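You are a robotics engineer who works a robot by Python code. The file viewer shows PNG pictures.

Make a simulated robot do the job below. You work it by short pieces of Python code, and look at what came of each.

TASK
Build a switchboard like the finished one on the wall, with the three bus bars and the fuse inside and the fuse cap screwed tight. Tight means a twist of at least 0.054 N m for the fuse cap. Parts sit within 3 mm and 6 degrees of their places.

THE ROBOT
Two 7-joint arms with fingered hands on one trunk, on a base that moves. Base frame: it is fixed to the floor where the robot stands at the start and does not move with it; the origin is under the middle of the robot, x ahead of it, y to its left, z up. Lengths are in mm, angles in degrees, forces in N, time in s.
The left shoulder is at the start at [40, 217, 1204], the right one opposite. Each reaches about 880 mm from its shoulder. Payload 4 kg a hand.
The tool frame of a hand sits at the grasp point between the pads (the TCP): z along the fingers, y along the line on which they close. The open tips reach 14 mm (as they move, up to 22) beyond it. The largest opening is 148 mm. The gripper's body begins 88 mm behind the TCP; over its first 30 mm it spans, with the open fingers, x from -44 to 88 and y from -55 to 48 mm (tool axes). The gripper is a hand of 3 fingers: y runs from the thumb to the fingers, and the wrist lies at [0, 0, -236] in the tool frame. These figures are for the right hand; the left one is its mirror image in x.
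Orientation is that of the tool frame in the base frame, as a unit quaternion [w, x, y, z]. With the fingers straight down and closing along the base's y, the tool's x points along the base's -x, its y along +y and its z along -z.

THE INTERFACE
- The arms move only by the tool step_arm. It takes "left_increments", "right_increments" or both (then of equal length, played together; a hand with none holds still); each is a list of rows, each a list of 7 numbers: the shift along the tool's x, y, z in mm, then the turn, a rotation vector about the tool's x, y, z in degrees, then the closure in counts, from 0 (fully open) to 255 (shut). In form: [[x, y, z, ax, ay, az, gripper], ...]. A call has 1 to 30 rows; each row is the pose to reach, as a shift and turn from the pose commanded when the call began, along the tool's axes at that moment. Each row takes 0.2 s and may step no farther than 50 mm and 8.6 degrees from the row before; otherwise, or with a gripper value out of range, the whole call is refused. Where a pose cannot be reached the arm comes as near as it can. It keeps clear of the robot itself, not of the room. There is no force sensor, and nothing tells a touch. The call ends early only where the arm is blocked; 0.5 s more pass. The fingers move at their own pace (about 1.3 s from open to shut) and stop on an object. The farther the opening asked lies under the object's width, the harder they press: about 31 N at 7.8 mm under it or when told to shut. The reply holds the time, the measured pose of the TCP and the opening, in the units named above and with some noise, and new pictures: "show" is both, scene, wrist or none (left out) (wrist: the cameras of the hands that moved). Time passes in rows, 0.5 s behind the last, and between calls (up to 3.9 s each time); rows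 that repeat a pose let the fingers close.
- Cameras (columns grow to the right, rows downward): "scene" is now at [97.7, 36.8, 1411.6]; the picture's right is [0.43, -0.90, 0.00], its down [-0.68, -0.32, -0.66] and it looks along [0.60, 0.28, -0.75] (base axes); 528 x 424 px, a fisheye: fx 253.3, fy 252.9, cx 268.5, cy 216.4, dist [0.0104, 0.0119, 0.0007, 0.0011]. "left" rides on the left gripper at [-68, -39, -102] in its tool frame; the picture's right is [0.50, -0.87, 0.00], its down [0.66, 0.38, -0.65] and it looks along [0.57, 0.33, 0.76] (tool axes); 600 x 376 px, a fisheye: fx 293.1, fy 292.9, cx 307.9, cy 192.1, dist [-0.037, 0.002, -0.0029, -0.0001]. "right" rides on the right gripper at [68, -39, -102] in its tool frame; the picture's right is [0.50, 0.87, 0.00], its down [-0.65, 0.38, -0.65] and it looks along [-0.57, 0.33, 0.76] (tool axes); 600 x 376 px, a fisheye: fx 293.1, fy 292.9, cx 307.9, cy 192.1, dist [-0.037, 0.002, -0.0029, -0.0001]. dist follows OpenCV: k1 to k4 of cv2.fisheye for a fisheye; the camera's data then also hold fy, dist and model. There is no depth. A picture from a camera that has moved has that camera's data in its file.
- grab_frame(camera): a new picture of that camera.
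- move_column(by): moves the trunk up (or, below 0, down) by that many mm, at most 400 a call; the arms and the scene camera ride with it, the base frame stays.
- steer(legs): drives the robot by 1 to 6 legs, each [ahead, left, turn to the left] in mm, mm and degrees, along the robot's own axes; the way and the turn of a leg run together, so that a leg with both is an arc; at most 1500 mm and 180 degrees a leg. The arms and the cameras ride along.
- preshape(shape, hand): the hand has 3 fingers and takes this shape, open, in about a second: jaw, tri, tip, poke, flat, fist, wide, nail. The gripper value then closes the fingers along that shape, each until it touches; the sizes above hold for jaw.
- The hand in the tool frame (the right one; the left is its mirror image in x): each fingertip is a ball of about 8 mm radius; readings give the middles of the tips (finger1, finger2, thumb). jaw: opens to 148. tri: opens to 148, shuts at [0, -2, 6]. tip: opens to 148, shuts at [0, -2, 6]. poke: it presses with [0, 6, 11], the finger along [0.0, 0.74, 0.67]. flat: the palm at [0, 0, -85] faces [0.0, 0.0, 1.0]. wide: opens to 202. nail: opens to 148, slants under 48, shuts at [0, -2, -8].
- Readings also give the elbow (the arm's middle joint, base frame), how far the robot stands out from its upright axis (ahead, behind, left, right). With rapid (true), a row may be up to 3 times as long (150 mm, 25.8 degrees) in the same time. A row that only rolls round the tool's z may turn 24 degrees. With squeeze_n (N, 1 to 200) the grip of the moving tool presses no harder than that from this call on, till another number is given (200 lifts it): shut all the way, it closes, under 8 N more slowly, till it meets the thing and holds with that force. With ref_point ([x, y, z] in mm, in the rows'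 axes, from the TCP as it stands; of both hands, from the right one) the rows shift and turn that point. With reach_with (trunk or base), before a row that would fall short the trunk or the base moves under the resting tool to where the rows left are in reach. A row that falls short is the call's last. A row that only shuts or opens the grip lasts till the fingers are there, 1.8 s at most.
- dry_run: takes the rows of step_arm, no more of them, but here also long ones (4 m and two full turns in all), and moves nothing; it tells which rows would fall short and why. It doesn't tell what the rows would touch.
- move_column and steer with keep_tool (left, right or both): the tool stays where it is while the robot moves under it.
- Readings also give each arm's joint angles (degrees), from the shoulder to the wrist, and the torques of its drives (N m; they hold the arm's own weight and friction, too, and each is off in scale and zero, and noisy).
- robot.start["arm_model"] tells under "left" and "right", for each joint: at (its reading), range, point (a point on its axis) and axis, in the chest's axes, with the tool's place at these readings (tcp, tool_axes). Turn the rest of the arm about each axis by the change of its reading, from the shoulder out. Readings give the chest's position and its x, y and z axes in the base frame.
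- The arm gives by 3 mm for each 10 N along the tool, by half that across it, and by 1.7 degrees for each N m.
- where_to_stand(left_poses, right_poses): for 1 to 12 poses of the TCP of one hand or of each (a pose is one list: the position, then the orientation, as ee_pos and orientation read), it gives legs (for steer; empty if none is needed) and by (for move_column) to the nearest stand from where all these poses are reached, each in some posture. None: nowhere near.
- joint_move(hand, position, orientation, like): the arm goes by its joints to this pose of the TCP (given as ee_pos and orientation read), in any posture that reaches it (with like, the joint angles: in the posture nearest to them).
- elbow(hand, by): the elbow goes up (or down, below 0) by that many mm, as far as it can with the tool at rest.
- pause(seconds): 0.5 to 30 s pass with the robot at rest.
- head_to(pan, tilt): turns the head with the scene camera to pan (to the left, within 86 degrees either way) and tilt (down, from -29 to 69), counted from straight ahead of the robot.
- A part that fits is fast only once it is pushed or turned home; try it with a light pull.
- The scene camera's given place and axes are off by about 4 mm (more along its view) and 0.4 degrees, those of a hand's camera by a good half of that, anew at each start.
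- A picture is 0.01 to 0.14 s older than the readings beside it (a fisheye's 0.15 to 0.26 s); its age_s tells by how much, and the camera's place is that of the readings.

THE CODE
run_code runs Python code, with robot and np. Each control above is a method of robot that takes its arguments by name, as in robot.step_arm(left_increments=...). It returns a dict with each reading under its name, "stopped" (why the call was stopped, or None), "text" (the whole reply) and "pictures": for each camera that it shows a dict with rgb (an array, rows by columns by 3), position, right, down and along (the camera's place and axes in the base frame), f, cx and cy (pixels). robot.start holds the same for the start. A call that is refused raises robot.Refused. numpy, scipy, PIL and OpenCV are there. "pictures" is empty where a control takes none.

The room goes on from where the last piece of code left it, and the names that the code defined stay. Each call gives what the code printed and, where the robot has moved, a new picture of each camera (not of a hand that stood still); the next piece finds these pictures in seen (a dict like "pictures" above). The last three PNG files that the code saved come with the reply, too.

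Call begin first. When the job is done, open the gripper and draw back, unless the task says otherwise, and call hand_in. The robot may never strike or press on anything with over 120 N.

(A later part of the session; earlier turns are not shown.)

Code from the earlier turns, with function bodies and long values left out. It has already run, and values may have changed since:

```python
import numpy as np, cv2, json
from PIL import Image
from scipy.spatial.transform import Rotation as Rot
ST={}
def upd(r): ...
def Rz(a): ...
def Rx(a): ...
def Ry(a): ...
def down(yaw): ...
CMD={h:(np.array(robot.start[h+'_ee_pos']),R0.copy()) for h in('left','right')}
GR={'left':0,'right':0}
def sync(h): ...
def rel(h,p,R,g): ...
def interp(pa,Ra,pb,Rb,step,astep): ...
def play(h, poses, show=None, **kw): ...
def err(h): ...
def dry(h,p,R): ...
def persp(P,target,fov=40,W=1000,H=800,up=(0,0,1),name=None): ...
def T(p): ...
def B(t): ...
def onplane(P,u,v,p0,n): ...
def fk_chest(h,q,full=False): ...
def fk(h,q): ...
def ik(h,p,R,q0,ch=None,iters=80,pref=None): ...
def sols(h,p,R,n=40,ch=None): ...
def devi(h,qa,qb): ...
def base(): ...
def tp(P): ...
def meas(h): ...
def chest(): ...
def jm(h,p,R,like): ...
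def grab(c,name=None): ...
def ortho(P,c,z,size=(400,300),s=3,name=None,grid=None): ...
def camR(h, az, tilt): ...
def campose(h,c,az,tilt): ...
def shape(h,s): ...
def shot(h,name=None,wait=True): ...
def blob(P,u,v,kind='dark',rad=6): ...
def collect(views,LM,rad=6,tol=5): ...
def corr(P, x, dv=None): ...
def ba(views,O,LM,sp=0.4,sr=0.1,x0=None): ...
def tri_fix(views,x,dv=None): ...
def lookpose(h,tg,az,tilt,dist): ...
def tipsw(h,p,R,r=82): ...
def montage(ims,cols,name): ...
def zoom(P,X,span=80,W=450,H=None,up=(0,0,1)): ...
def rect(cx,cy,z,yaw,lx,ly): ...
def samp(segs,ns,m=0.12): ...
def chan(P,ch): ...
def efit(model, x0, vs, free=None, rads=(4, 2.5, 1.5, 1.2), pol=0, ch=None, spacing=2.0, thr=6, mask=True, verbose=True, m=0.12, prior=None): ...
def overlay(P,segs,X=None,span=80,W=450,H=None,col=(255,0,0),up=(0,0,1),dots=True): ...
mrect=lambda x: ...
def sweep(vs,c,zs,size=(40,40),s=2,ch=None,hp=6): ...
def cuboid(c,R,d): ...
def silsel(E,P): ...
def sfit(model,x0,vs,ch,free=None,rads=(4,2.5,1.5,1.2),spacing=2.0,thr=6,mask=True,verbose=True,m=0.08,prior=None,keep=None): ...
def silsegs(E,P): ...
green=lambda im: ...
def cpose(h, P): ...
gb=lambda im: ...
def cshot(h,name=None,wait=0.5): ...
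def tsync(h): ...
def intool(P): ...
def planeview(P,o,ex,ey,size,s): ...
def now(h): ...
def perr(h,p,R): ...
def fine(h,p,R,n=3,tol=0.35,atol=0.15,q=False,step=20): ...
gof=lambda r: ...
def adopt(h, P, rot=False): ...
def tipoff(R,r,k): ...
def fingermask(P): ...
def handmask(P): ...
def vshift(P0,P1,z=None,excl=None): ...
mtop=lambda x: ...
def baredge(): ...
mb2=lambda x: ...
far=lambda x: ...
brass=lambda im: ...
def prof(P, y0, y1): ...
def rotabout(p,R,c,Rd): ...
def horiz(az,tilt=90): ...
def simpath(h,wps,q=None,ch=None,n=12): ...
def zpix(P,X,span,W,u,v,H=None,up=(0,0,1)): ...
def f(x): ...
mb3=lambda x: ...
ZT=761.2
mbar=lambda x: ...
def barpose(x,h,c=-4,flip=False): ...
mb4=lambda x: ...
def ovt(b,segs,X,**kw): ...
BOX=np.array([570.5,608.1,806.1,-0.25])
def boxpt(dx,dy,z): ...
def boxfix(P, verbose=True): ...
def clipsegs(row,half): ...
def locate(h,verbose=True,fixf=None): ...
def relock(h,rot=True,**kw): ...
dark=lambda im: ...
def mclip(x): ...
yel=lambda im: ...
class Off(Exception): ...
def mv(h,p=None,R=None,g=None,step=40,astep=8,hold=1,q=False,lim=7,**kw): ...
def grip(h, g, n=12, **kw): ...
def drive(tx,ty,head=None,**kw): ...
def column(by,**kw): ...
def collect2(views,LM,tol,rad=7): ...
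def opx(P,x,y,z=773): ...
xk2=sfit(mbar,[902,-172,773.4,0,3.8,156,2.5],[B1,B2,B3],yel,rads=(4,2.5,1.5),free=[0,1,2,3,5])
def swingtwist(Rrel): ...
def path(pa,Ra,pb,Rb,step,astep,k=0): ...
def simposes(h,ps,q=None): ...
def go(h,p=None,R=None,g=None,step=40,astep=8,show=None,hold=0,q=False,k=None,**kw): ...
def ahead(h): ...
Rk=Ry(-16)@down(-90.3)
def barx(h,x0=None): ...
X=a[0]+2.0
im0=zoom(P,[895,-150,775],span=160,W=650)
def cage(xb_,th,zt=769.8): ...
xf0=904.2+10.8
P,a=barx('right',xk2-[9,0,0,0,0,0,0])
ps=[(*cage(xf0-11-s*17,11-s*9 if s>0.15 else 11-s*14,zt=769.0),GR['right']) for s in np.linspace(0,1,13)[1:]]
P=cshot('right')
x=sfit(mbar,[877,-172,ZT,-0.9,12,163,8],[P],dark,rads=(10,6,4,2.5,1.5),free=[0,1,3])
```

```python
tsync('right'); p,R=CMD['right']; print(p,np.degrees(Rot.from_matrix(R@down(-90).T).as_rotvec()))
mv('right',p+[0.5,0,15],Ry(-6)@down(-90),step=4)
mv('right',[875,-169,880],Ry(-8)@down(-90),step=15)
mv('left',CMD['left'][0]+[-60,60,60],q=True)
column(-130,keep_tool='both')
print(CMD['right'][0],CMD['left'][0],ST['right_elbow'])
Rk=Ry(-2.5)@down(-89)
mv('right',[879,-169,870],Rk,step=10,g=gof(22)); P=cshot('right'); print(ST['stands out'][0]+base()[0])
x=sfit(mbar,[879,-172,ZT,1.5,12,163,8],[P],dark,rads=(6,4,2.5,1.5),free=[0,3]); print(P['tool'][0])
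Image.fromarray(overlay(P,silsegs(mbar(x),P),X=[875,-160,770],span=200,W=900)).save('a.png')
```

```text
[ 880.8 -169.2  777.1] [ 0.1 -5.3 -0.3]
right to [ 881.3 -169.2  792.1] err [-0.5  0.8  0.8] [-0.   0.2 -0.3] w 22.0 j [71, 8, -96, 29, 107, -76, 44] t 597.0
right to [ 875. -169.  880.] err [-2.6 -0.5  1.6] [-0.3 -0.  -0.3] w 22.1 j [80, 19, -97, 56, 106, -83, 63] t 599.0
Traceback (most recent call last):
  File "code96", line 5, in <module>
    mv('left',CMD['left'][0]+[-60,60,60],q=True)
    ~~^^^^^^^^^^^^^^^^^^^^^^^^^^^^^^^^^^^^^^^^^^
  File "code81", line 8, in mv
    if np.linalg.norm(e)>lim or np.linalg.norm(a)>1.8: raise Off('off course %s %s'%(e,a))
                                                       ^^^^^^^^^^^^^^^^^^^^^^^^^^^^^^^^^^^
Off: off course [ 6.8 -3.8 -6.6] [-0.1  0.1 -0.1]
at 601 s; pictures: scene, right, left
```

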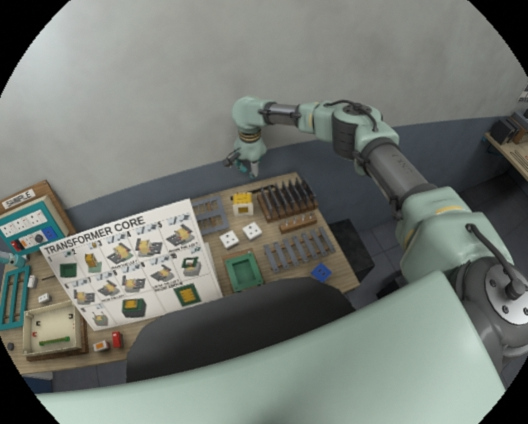

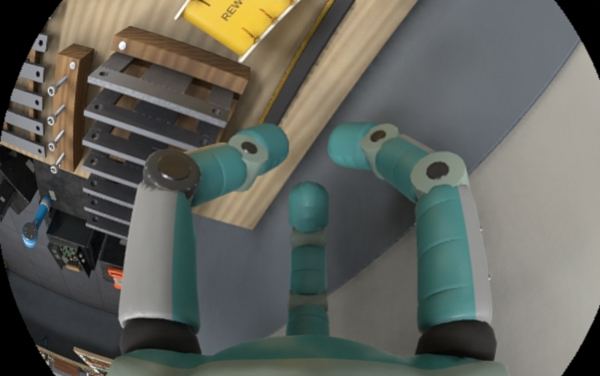

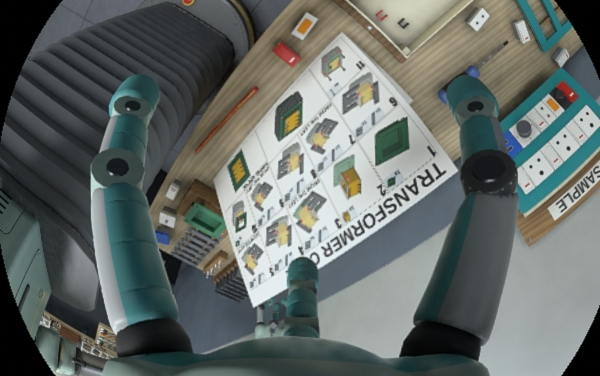

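```python
tsync('left'); print(CMD['left'][0],ST['left_joint angles'])
column(-130,keep_tool='right')
print(CMD['right'][0],CMD['left'][0],ST['right_elbow'])
Rk=Ry(-2.5)@down(-89)
mv('right',[879,-169,870],Rk,step=10,g=gof(22)); P=cshot('right'); print(ST['stands out'][0]+base()[0])
x=sfit(mbar,[879,-172,ZT,1.5,12,163,8],[P],dark,rads=(6,4,2.5,1.5),free=[0,3]); print(P['tool'][0])
Image.fromarray(overlay(P,silsegs(mbar(x),P),X=[875,-160,770],span=200,W=900)).save('a.png')
```

```text
[ 499.1  404.8 1162.9] [169.6, 81.8, -141.1, 129.3, 164.6, -134.3, -13.8]
column None [-287.0, 219.0] [ 219.     1.1 1118.2]
[ 872.4 -170.1  882.9] [ 499.2  404.8 1034.7] [651.3, -219.9, 1132.1]
right to [ 879. -169.  870.] err [ 0.8  0.6 -0.5] [ 0.4 -0.2  0.2] w 27.4 j [91, 16, -94, 48, 124, -102, 62] t 604.8
928.4255852120064
sfit [878.35, -172.0, 761.2, 1.01, 12.0, 163.0, 8.0] n [(58, 100)] med 0.1
[ 879.7 -167.9  869.3]
at 605 s; pictures: scene, right, left, a.png
```

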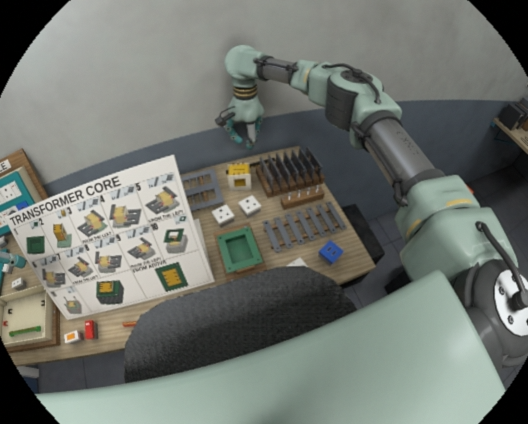

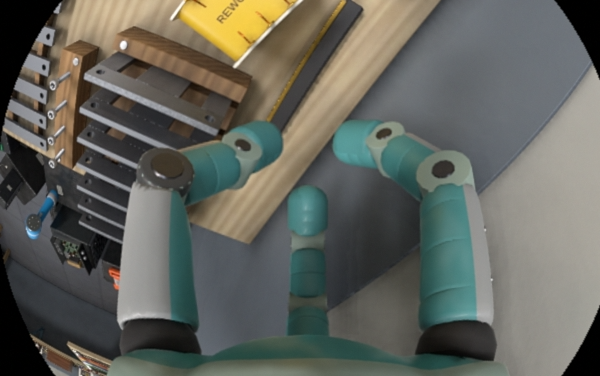

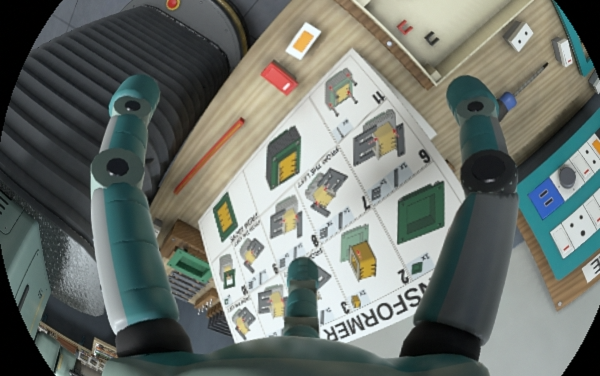

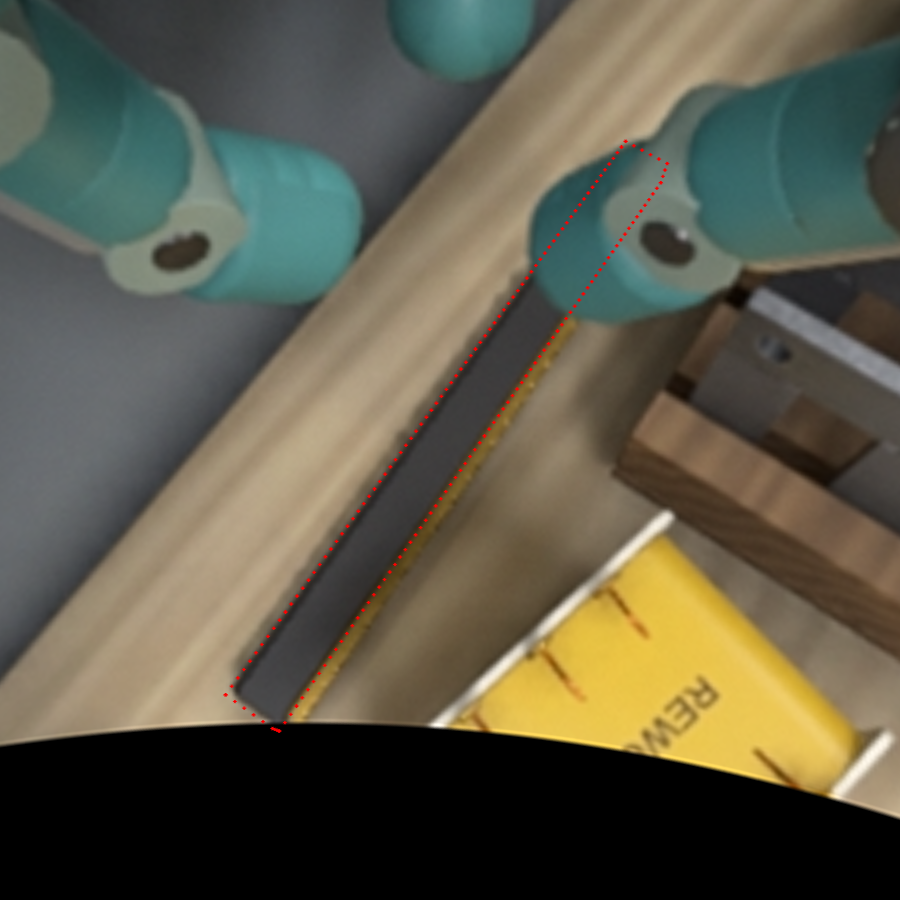

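```python
mv('right',[880,-170,800],step=12)
P=cshot('right'); x=sfit(mbar,x,[P],dark,rads=(4,2.5,1.5),free=[0,3]); print(x[0]-P['tool'][0][0])
assert abs(x[0]-P['tool'][0][0]+2)<2.5
mv('right',[880,-170,780],step=5)
mv('right',[880,-170,775.0],step=2,hold=2); print(ST['right_fingertips'])
t=grip('right',255,squeeze_n=8); print(t); a=cshot('right')
mv('right',[880,-170,787],step=3); print(ST['right_fingertips']); b=cshot('right')
montage([zoom(P,P['tool'][0]-[5,0,8],span=170,W=650) for P in(a,b)],2,'a.png')
```

```text
right to [ 880. -170.  800.] err [ 1.   1.1 -1. ] [ 0.4 -0.1  0.4] w 27.8 j [84, 15, -94, 44, 117, -95, 57] t 607.0
sfit [878.71, -172.0, 761.2, 0.97, 12.0, 163.0, 8.0] n [(86, 98)] med 0.26
-2.4182744459291143
right to [ 880. -170.  780.] err [ 0.1  2.2 -2.1] [ 0.4 -0.1  0.2] w 27.8 j [82, 14, -94, 42, 115, -93, 55] t 609.0
right to [ 880. -170.  775.] err [1.  2.4 0.3] [ 0.4 -0.   0.4] w 27.8 j [81, 13, -93, 41, 115, -93, 54] t 610.0
[[19.7, 11.0, 5.9], [-18.5, 11.1, 5.7], [0.0, -21.8, 5.8]]
[[  5.8   4.1   6.3]
 [ -5.8   5.2   6.1]
 [  0.4 -20.3   5.8]]
right to [ 880. -170.  787.] err [ 1.1  2.1 -1.1] [ 0.4 -0.1  0.2] w 9.9 j [82, 14, -93, 43, 116, -94, 56] t 614.7
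[[6.2, 2.1, 5.1], [-6.1, 2.7, 5.1], [0.3, -16.8, 5.0]]
at 615 s; pictures: scene, right, a.png
```

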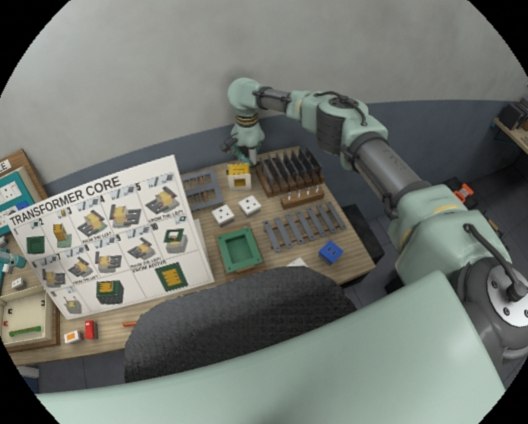

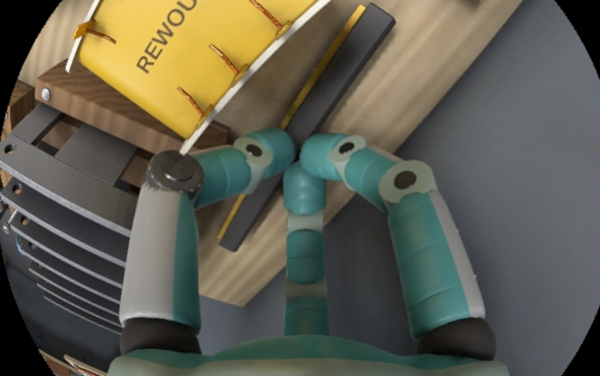

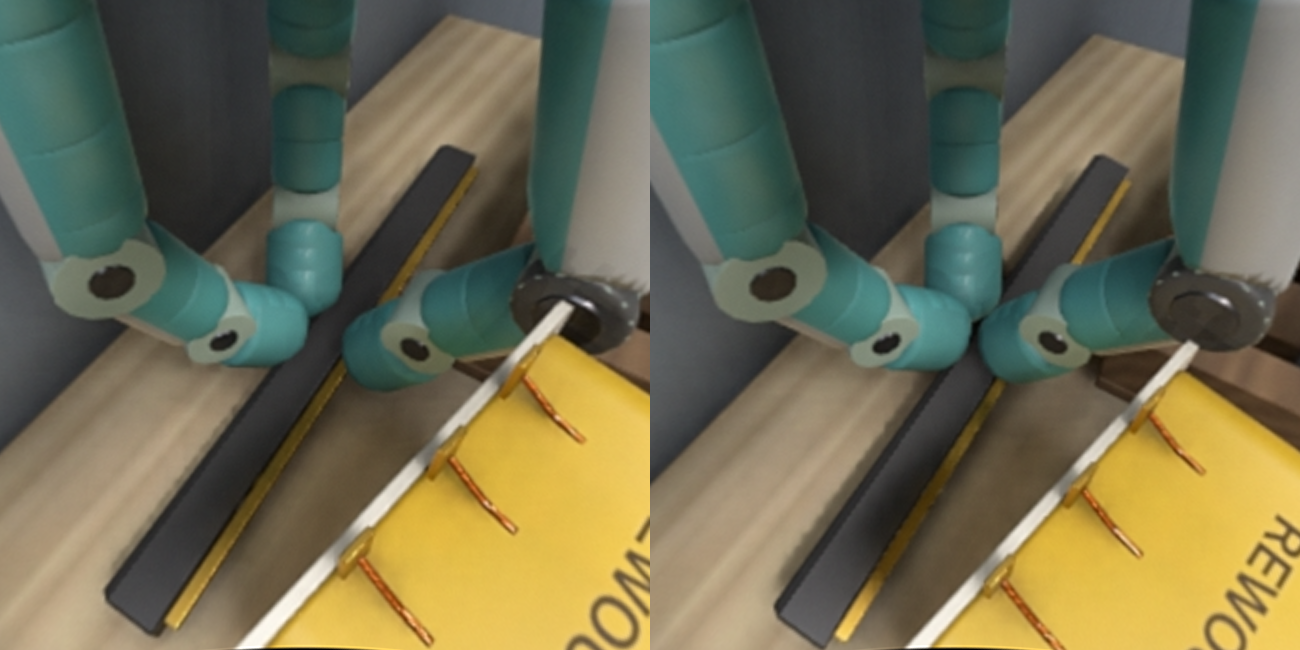

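```python
mv('right',[880,-170,815],step=4); a=cshot('right'); print(ST['right_fingertips'])
upd(robot.pause(seconds=6)); b=cshot('right'); print(ST['right_fingertips'])
d=np.abs(a['rgb'].astype(int)-b['rgb']).mean(2); print(d.max())
montage([zoom(P,P['tool'][0]-[5,0,8],span=190,W=650) for P in(a,b)],2,'a.png')
Q=intool(b); Q['hm']=handmask(b)
mb5=lambda x: cuboid(x[:3],Rz(x[3])@Ry(x[4])@Rx(x[5]),[163,12,8])
for P in(a,b):
    Q=intool(P); Q['hm']=handmask(P); sfit(mb5,[-2,-6,12,0,0,0],[Q],dark,rads=(6,4,2.5,1.5),free=[0,1,2,3,4],prior=[.02,.1,.2,.05,.1,.02])
```

```text
right to [ 880. -170.  815.] err [ 0.7  1.3 -1.8] [ 0.4 -0.1  0.2] w 9.3 j [85, 15, -93, 45, 118, -97, 58] t 617.2
[[5.1, 2.2, 5.0], [-6.1, 2.7, 5.1], [0.3, -16.8, 5.0]]
[[5.1, 2.2, 5.0], [-6.1, 2.7, 5.1], [0.3, -16.8, 5.0]]
44.0
sfit [38.82, -3.56, 10.06, 12.34, -29.23, 0.0] n [(21, 98)] med 0.27
sfit [-2.84, -3.02, 11.78, 0.03, 0.48, 0.0] n [(18, 99)] med 0.14
at 624 s; pictures: scene, right, a.png
```

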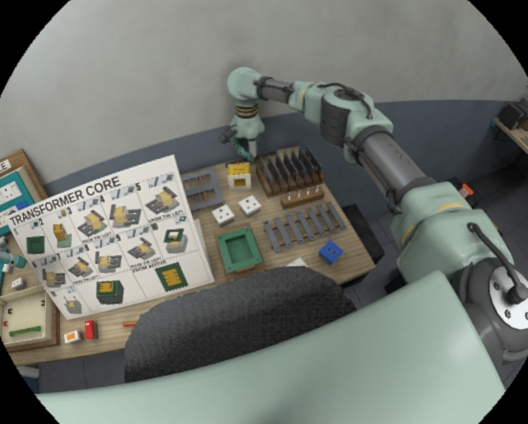

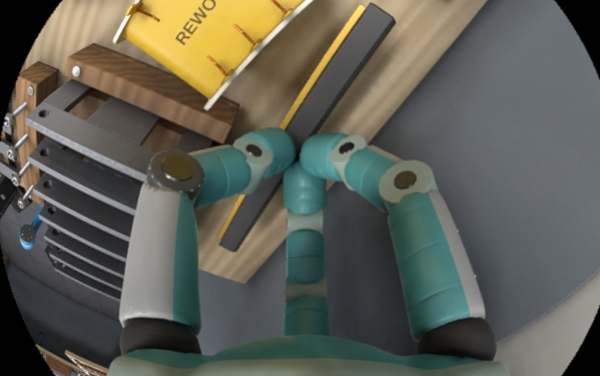

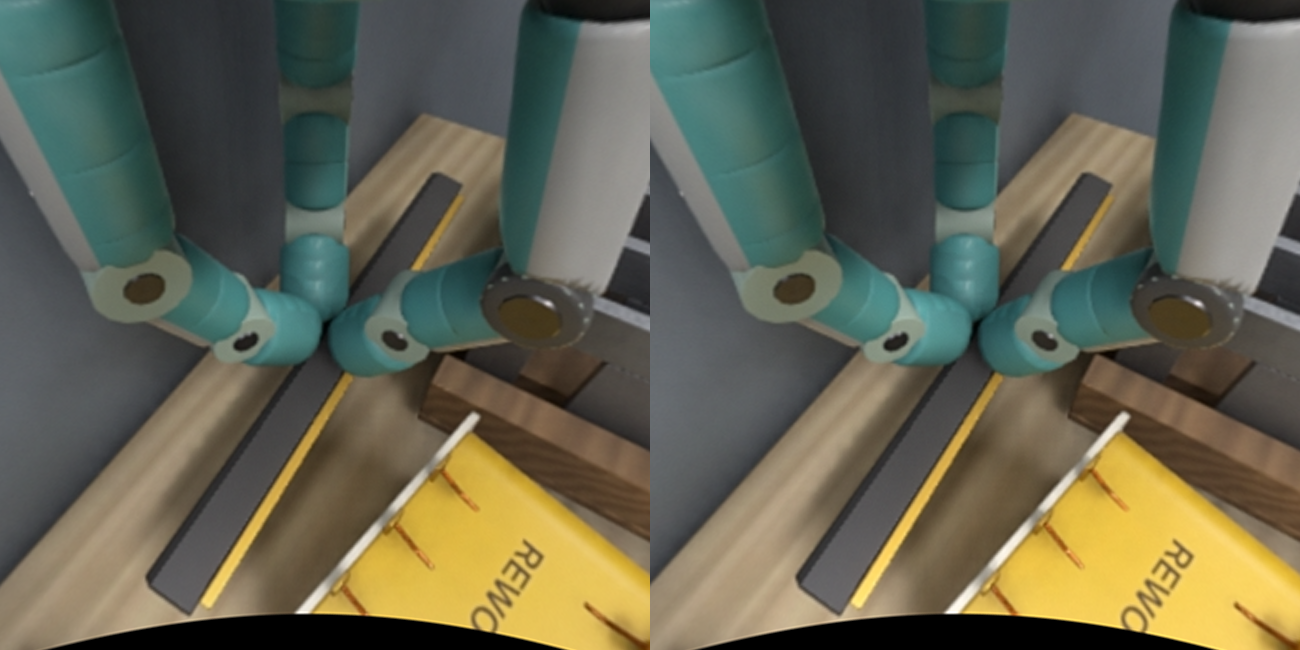

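```python
mv('right',[875,-170,875],step=6)
mv('right',[610,-170,875],down(-90),step=15); print(ST['right_fingertips'])
mv('left',[560,330,1050],down(-200),step=25)
drive(100,0)
column(100,keep_tool='both')
print(CMD['right'][0],CMD['left'][0],ST['right_fingertips'],ST['left_joint angles'])
mv('left',[470,230,900],down(-240)); A1=cshot('left')
red=lambda im:(im[...,0]-im[...,2])/(im.sum(2)+30)*400
xr=sfit(mbar,[483,160,ZT+0.7,-7,8,200,12],[A1],red,rads=(10,6,4,2.5,1.5),free=[0,1,3,5])
Image.fromarray(overlay(A1,silsegs(mbar(xr),A1),span=240,W=900)).save('a.png')
```

```text
right to [ 875. -170.  875.] err [ 0.8  1.9 -0.5] [ 0.4 -0.2  0.2] w 9.3 j [90, 17, -93, 50, 123, -103, 64] t 626.8
right to [ 610. -170.  875.] err [-1.5 -0.2 -0.4] [ 0.5 -0.1  0.3] w 9.3 j [99, 42, -104, 126, 119, -95, 111] t 630.9
[[5.1, 2.2, 5.0], [-6.1, 2.7, 5.1], [0.3, -16.8, 5.0]]
left to [ 560.  330. 1050.] err [-0.7  0.7 -0.2] [-0.   0.1 -0.1] w 147.6 j [145, 65, -123, 125, 154, -114, -18] t 632.5
base [103.3  -1.9   9.4] None t 634.5
column None [-394.0, 112.0] [ 106.9    1.2 1219.9]
[ 495.8 -170.8  873.1] [ 447.9  329.  1046.5] [[5.1, 2.2, 5.0], [-6.1, 2.7, 5.1], [0.3, -16.8, 5.0]] [129.5, 69.3, -123.2, 132.0, 134.1, -102.0, -20.1]
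left to [470. 230. 900.] err [-0.7 -1.3 -0.2] [-0.1  0.  -0. ] w 147.6 j [97, 50, -118, 131, 102, -83, -45] t 638.5
sfit [484.47, 166.59, 761.9, -6.53, 8.0, 198.2, 12.0] n [(100, 100)] med 0.12
at 639 s; pictures: scene, right, left, a.png
```

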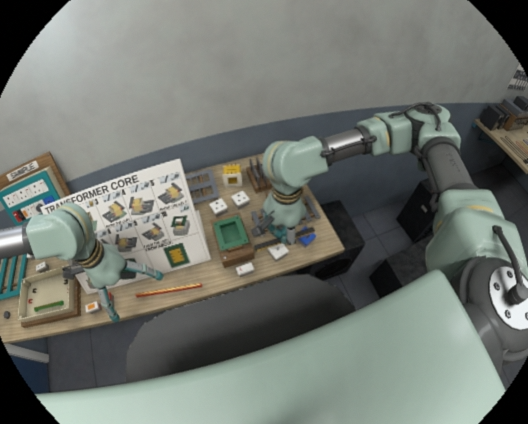

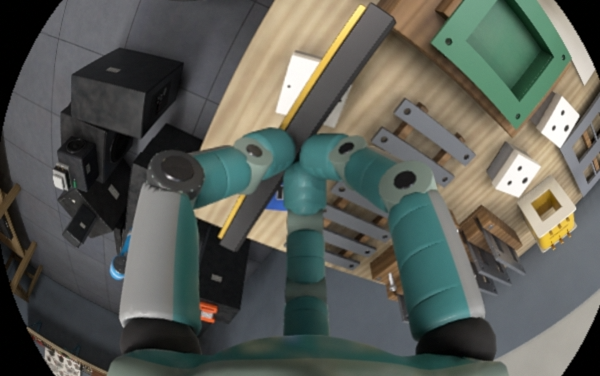

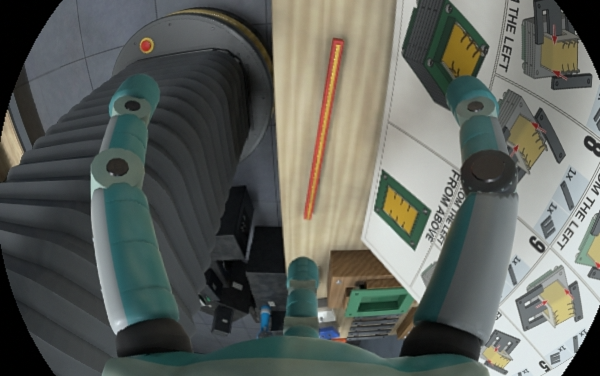

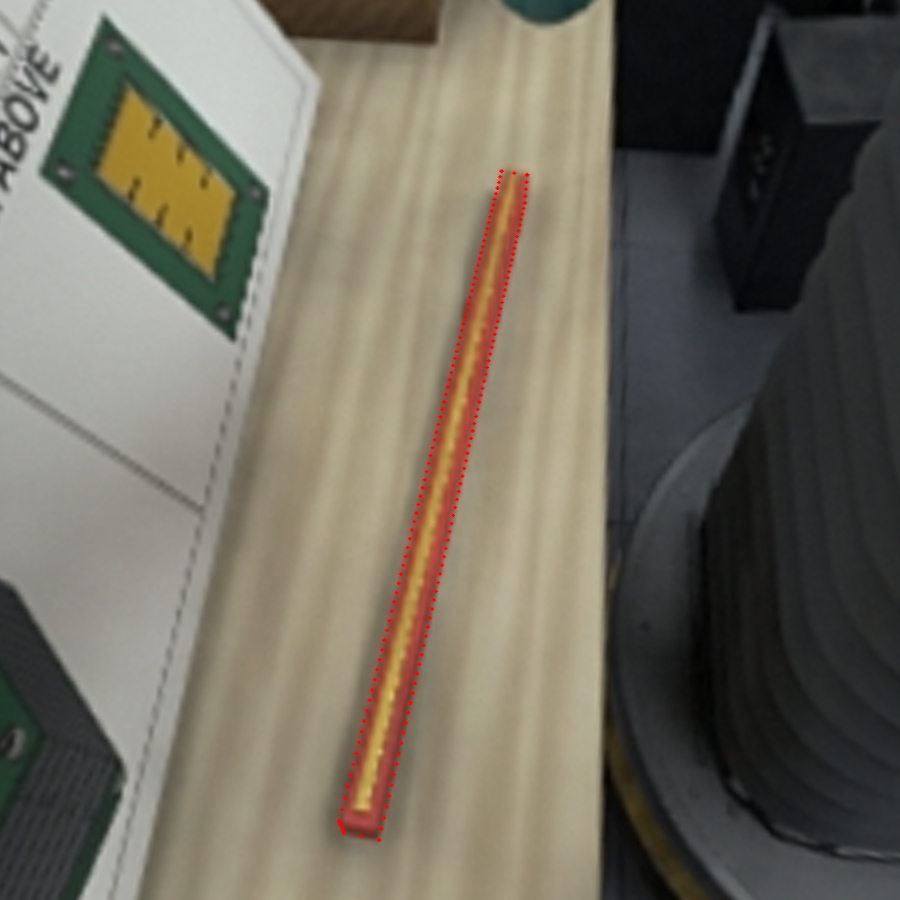

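```python
def pickbar(h,x,chf,flip,L):
    p,R=barpose(x,h,flip=flip); mv(h,p+[0,0,850],R,step=25,g=gof(23)); grip(h,gof(23))
    mv(h,p+[0,0,800],R,step=15)
    A=cshot(h); y=sfit(mbar,x,[A],chf,rads=(4,2.5,1.5),free=[0,1,3]); print(A['tool'][0]-CMD[h][0])
    assert np.hypot(*(y-x)[:2])<4 and np.abs(y-x).max()>0
    adopt(h,A); p,R=barpose(y,h,flip=flip); mv(h,p+[0,0,785],R,step=8); mv(h,p+[0,0,775.8],step=4)
    A=cshot(h); y=sfit(mbar,y,[A],chf,rads=(4,2.5,1.5),free=[0,1,3]); t=A['tool'][1].T@(np.array([y[0],y[1],ZT])-A['tool'][0]); print('in tool',t)
    assert abs(t[1]+4)<2.5
    p,R=CMD[h]; p=p+R@np.array([0,t[1]+4,0]); mv(h,p,q=True)
    play(h,[(p,R,g) for g in(210,216,222,229,236,236,236)],squeeze_n=15); print(ST[h+'_fingertips'])
    mv(h,p+[0,0,30],step=6); print(ST[h+'_fingertips'])
    b=cshot(h); Q=intool(b); Q['hm']=handmask(b)
    xh=sfit(mb4,[t[0],-4,8,0,0,0,L],[Q],chf,rads=(4,2.5,1.5),free=[0,1,3])
    Image.fromarray(ovt(b,silsegs(mb4(xh),Q),[0,-4,7],span=L+50,W=900)).save('a.png'); return xh
xhr=pickbar('left',xr,red,True,198.5)
```

```text
left to [480.5 167.  850. ] err [-0.6 -2.   1.7] [0.  0.2 0.3] w 50.8 j [88, 39, -116, 124, 96, -82, -73] t 640.7
left to [480.5 167.  800. ] err [-1.2 -1.7  2.3] [ 0.   0.3 -0.1] w 29.9 j [81, 38, -116, 120, 89, -79, -75] t 644.1
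sfit [483.41, 164.58, 761.9, -6.72, 8.0, 198.2, 12.0] n [(79, 100)] med 0.25
[-1.1 -2.   2.5]
left to [479.4 165.  785. ] err [ 1.1  0.7 -1.8] [0.1 0.2 0.1] w 29.9 j [79, 37, -116, 118, 87, -78, -76] t 645.5
left to [479.4 165.  775.8] err [-0.4  1.1 -0.6] [0.1 0.2 0.1] w 29.9 j [77, 37, -116, 117, 85, -77, -76] t 646.4
sfit [483.85, 167.87, 761.9, -6.66, 8.0, 198.2, 12.0] n [(74, 100)] med 0.35
in tool [-2.4 -4.7 14. ]
[[-5.9, 5.6, 3.0], [6.3, 5.8, 1.9], [0.2, -13.3, 4.3]]
left to [480.1 165.  805.8] err [ 0.6  0.7 -0.2] [0.1 0.2 0.1] w 16.1 j [82, 38, -116, 120, 89, -79, -75] t 651.3
[[-5.9, 5.6, 3.0], [6.3, 5.8, 1.9], [0.2, -13.3, 4.3]]
sfit [-1.15, -3.1, 8.0, 0.49, 0.0, 0.0, 198.5] n [(53, 98)] med 0.45
at 652 s; pictures: scene, left, a.png
```

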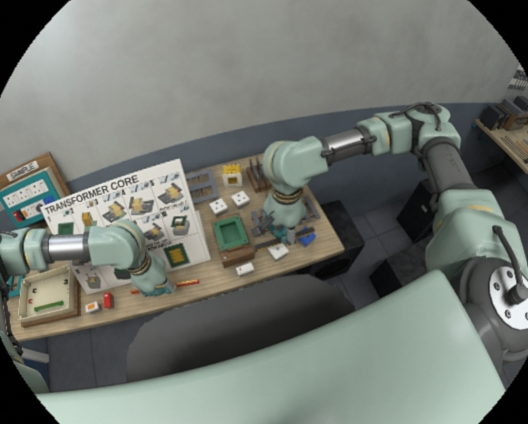

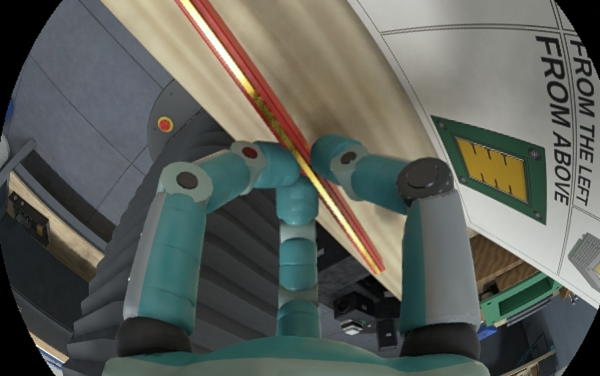

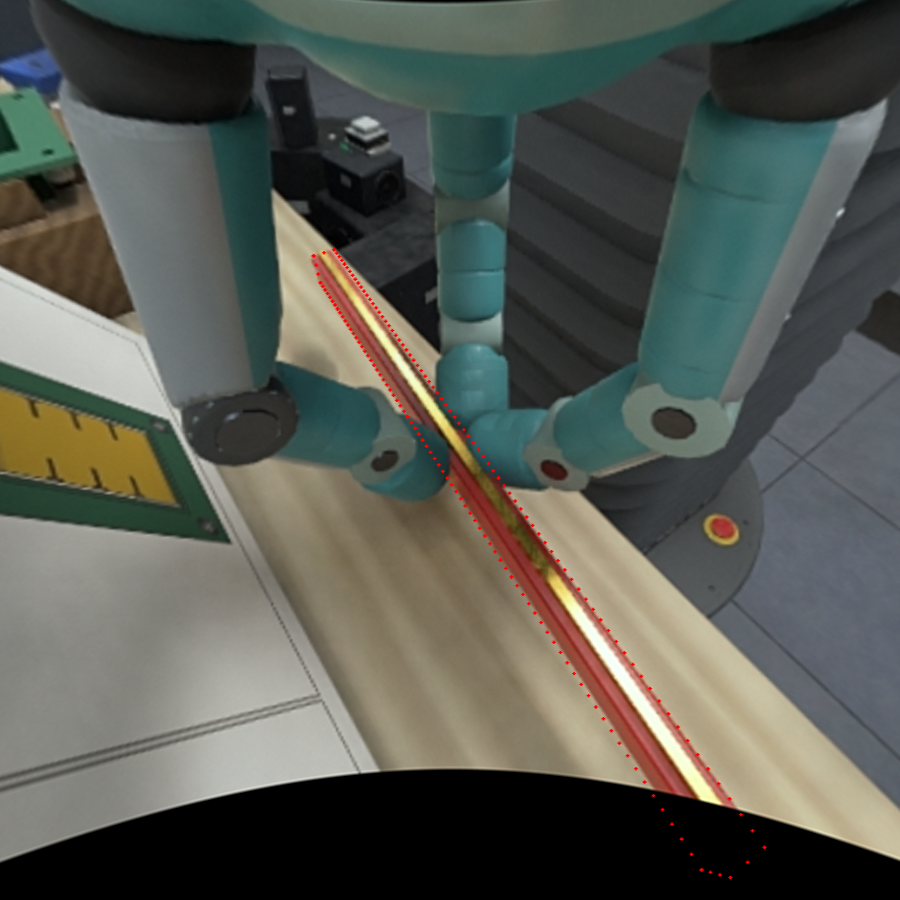

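```python
mv('left',[480,230,870],down(-270),step=15)
mv('left',[490,480,880],step=20)
mv('right',[482,-100,875],step=12)
mv('right',[482,130,860],step=15); print(ST['right_fingertips'])
mv('right',[482,130,790],step=10)
mv('right',[482,130,776.5],step=2,hold=2); print(ST['right_fingertips'])
grip('right',gof(26))
mv('right',[482,130,850],step=12); A1=cshot('right')
xkb=sfit(mbar,[476,130,ZT,0,12,163,8],[A1],dark,rads=(8,6,4,2.5,1.5),free=[0,1,3])
Image.fromarray(overlay(A1,silsegs(mbar(xkb),A1),span=240,W=800)).save('a.png')
```

```text
left to [480. 230. 870.] err [0.4 3.1 0.2] [-0.   0.   0.3] w 16.1 j [91, 50, -116, 126, 98, -82, -77] t 653.6
left to [490. 480. 880.] err [0.7 2.  0.5] [-0.1  0.1  0.2] w 16.1 j [89, 79, -110, 104, 108, -82, -130] t 656.6
right to [ 482. -100.  875.] err [-1.1 -0.4  1.3] [-0.1 -0.   0. ] w 9.3 j [84, 30, -107, 121, 101, -90, 121] t 658.6
right to [482. 130. 860.] err [-0.6  1.1  1.8] [0.1 0.  0. ] w 9.3 j [82, -7, -105, 91, 108, -90, 127] t 662.6
[[5.1, 2.2, 5.0], [-6.1, 2.7, 5.1], [0.3, -16.8, 5.0]]
right to [482. 130. 790.] err [ 0.1 -0.5  1. ] [ 0.  -0.1  0. ] w 9.3 j [73, -8, -108, 84, 99, -86, 122] t 665.1
right to [482.  130.  776.5] err [-0.  0.  3.] [0.2 0.1 0.1] w 9.6 j [72, -8, -108, 82, 98, -86, 120] t 667.0
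[[4.7, 2.2, 6.8], [-6.1, 2.7, 5.1], [0.2, -14.5, 3.7]]
right to [482. 130. 850.] err [ 0.5 -1.1  1.5] [ 0.1 -0.1 -0. ] w 35.2 j [80, -7, -105, 90, 106, -90, 126] t 671.2
sfit [473.97, 124.92, 761.2, -0.02, 12.0, 163.0, 8.0] n [(61, 100)] med 0.15
at 672 s; pictures: scene, right, left, a.png
```

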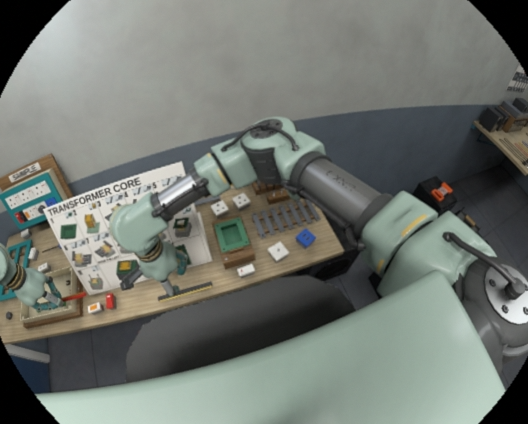

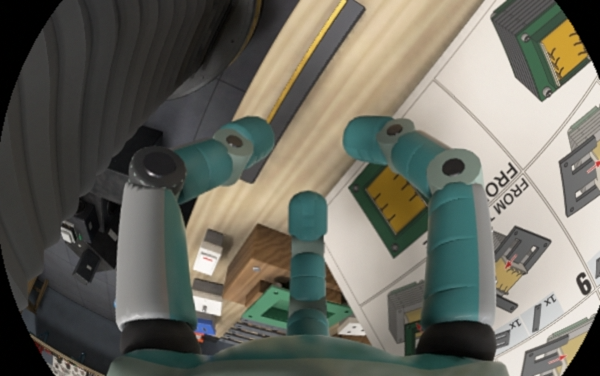

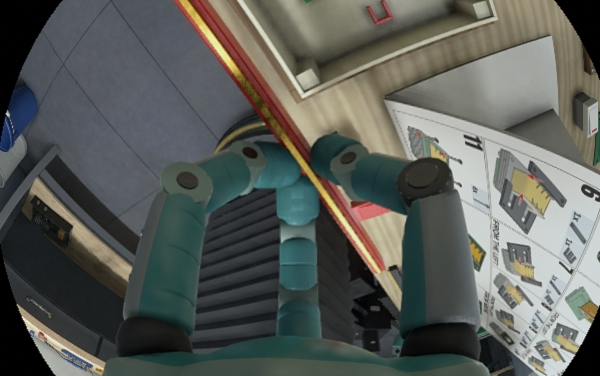

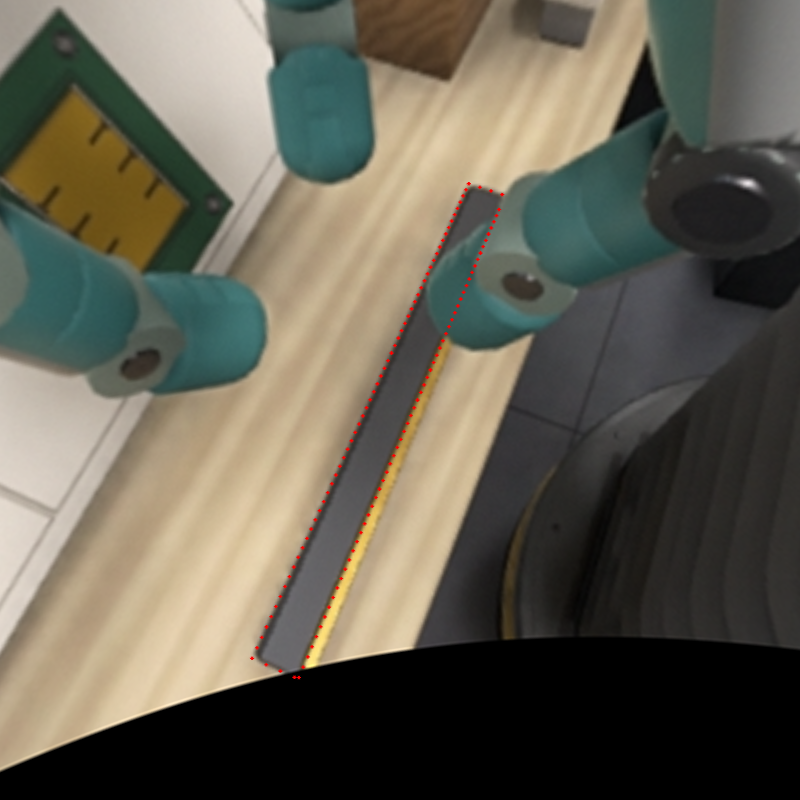

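```python
mv('right',[470,-130,1000],down(30),g=0)
mv('left',[490,330,900],step=25)
drive(100,400)
Rb=down(-270+BOX[3]); pt=boxpt(0,0,0)-Rb@np.array([-1,-4,0])
mv('left',pt+[0,0,900],Rb,step=20); mv('left',pt+[0,0,845],step=15); relock('left'); mv('left',pt+[0,0,845],Rb)
A1,_,_=locate('left')
mv('right',[430,450,930],down(20)); C1=cshot('right')
d=boxfix(C1); print(d); C1['position']=C1['position']-d[:3]
p,R=A1['tool']
mw=lambda x: cuboid(p+R@np.array(x[:3]),R@Rz(x[3])@Ry(x[4])@Rx(x[5]),[x[6],8,11.5])
xhr2=sfit(mw,[-1,-4,8,0,0,0,198.5],[A1,C1],red,rads=(4,2.5,1.5),free=[0,1,2,3,4])
montage([overlay(P,silsegs(mw(xhr2),P),span=240,W=700) for P in(A1,C1)],2,'a.png')
```

```text
right to [ 470. -130. 1000.] err [ 2.3  0.1 -1.5] [ 0.4  0.2 -0.1] w 147.7 j [88, 37, -85, 130, 128, -114, 11] t 675.5
left to [490. 330. 900.] err [ 0.2 -0.  -1.8] [0.  0.2 0.3] w 15.9 j [89, 66, -109, 121, 104, -87, -97] t 677.4
base [ 99.3 411.6   9.5] None t 680.6
left to [566.5 607.1 900. ] err [-0.3 -3.2  2.9] [-0.1  0.1  0.2] w 15.9 j [89, 40, -107, 108, 109, -88, -85] t 683.0
left to [566.5 607.1 845. ] err [ 0.4 -2.  -0.1] [-0.  -0.   0.2] w 15.9 j [82, 39, -107, 104, 102, -83, -88] t 684.4
locate: true-cmd [ 1.2 -1.7  0.7] [-0.  -0.1  0.1] frame [-0.9 -0.2 -0.7  0.1]
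left to [566.5 607.1 845. ] err [-1.9  0.2 -0.5] [-0.1  0.  -0.3] w 15.9 j [82, 39, -107, 104, 102, -83, -89] t 685.7
locate: true-cmd [ 0.   0.3 -0.1] [-0.1  0.  -0.4] frame [-2.1 -0.1 -0.5  0.1]
right to [430. 450. 930.] err [ 1.3 -1.4  2. ] [ 0.3  0.2 -0.2] w 147.7 j [81, 8, -94, 118, 114, -109, 36] t 688.0
fit [566.21, 606.82, 808.71, -0.17, 149.75, 240.08] n [134] of 154 med 0.09
[-4.3 -1.3  2.6  0.1]
sfit [-2.85, -3.52, 7.83, 0.11, 0.07, 0.0, 198.5] n [(53, 98), (44, 98)] med 0.42
at 689 s; pictures: scene, right, left, a.png
```

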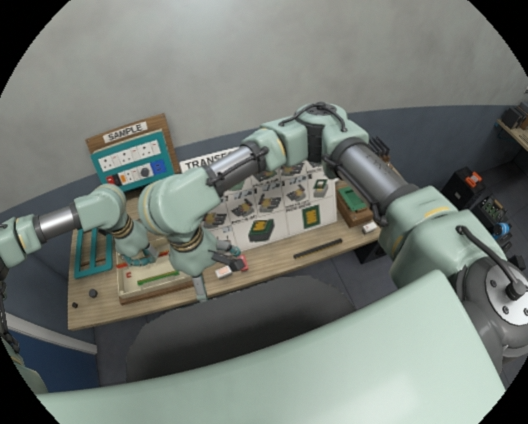

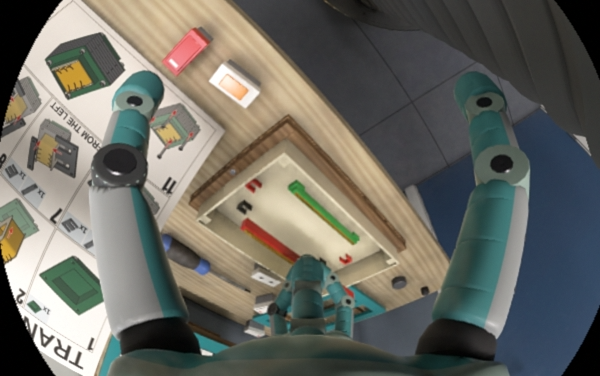

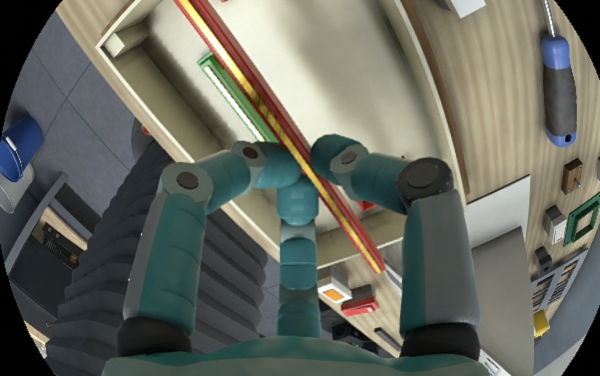

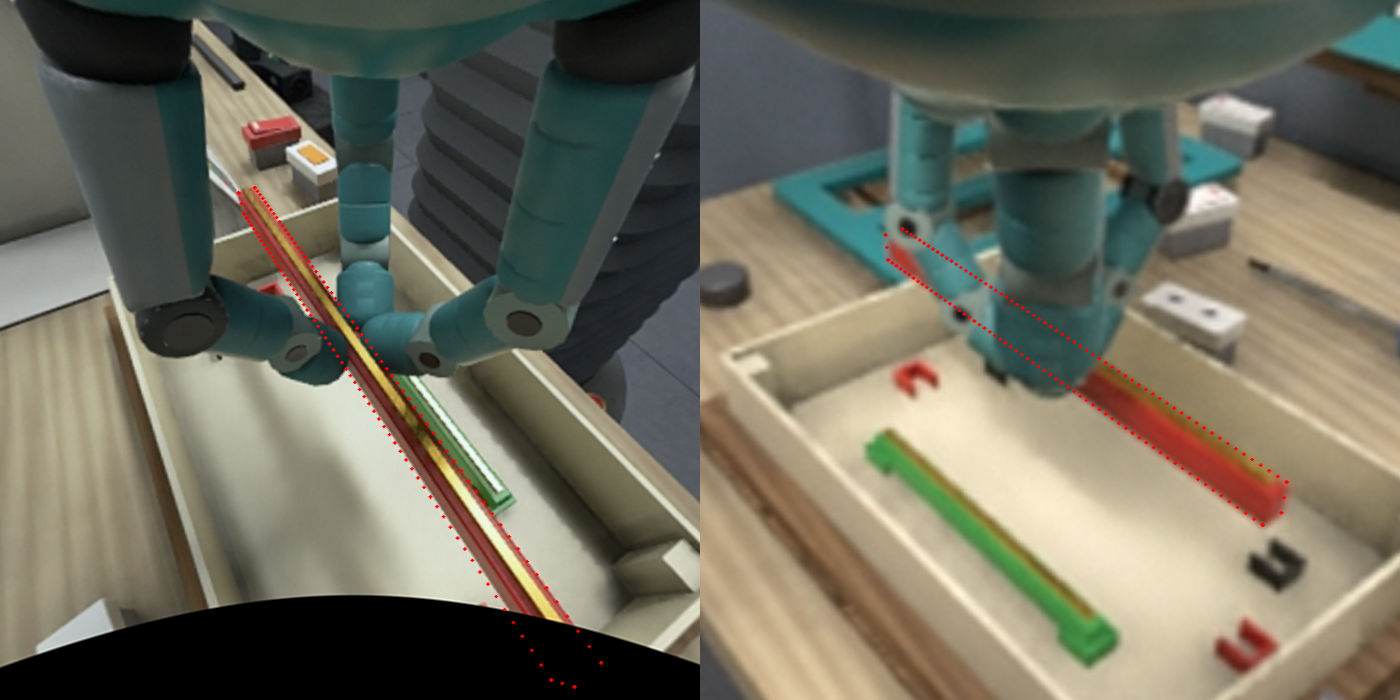

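```python
pt=boxpt(0,0,0)-Rb@np.array([-2.3,-3.8,0])
mv('left',pt+[0,0,805],Rb,step=10); relock('left')
mv('left',pt+[0,0,793],Rb,step=4); relock('left'); mv('left',pt+[0,0,793],Rb,q=True)
A1,p,R=locate('left')
mv('right',[455,490,890],down(0)); C1=cshot('right'); d=boxfix(C1); C1['position']=C1['position']-d[:3]
clipsegs=lambda row,half: rect(*boxpt(row,0,776.4),BOX[3],8.6,2*half)
R=A1['tool'][1]
montage([overlay(C1,clipsegs(0,100.2),X=boxpt(0,-95,778),span=60,W=600),overlay(A1,clipsegs(0,100.2),X=boxpt(0,-95,778),span=60,W=600),overlay(C1,silsegs(mw([-2.3,-3.8,8,0,0,0,198.5]),C1),X=boxpt(0,-95,778),span=60,W=600),overlay(C1,clipsegs(0,100.2),X=boxpt(0,95,778),span=60,W=600)],2,'a.png')
```

```text
left to [566.7 605.8 805. ] err [-0.5 -0.6  1.2] [-0.1  0.  -0.3] w 15.9 j [77, 38, -107, 100, 97, -80, -91] t 689.9
locate: true-cmd [0.3 0.9 1.3] [-0.1 -0.  -0.3] frame [-0.9 -1.4  0.1  0.1]
left to [566.7 605.8 793. ] err [-0.5 -0.8 -0.4] [ 0.2 -0.1  0.1] w 15.9 j [75, 37, -107, 98, 95, -79, -90] t 691.6
locate: true-cmd [ 0.1 -0.  -0.7] [ 0.2 -0.1  0.2] frame [-0.6 -0.9  0.2 -0.1]
locate: true-cmd [ 0.  -0.2 -0.2] [-0.3  0.2  0.2] frame [-1.  -2.1  0.2 -0.1]
right to [455. 490. 890.] err [ 2.7 -2.1 -0. ] [-0.1  0.  -0.3] w 147.7 j [78, 2, -97, 106, 109, -105, 48] t 694.3
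fit [568.57, 608.3, 807.47, -0.3, 149.75, 240.08] n [89] of 154 med 0.07
at 695 s; pictures: scene, right, left, a.png
```

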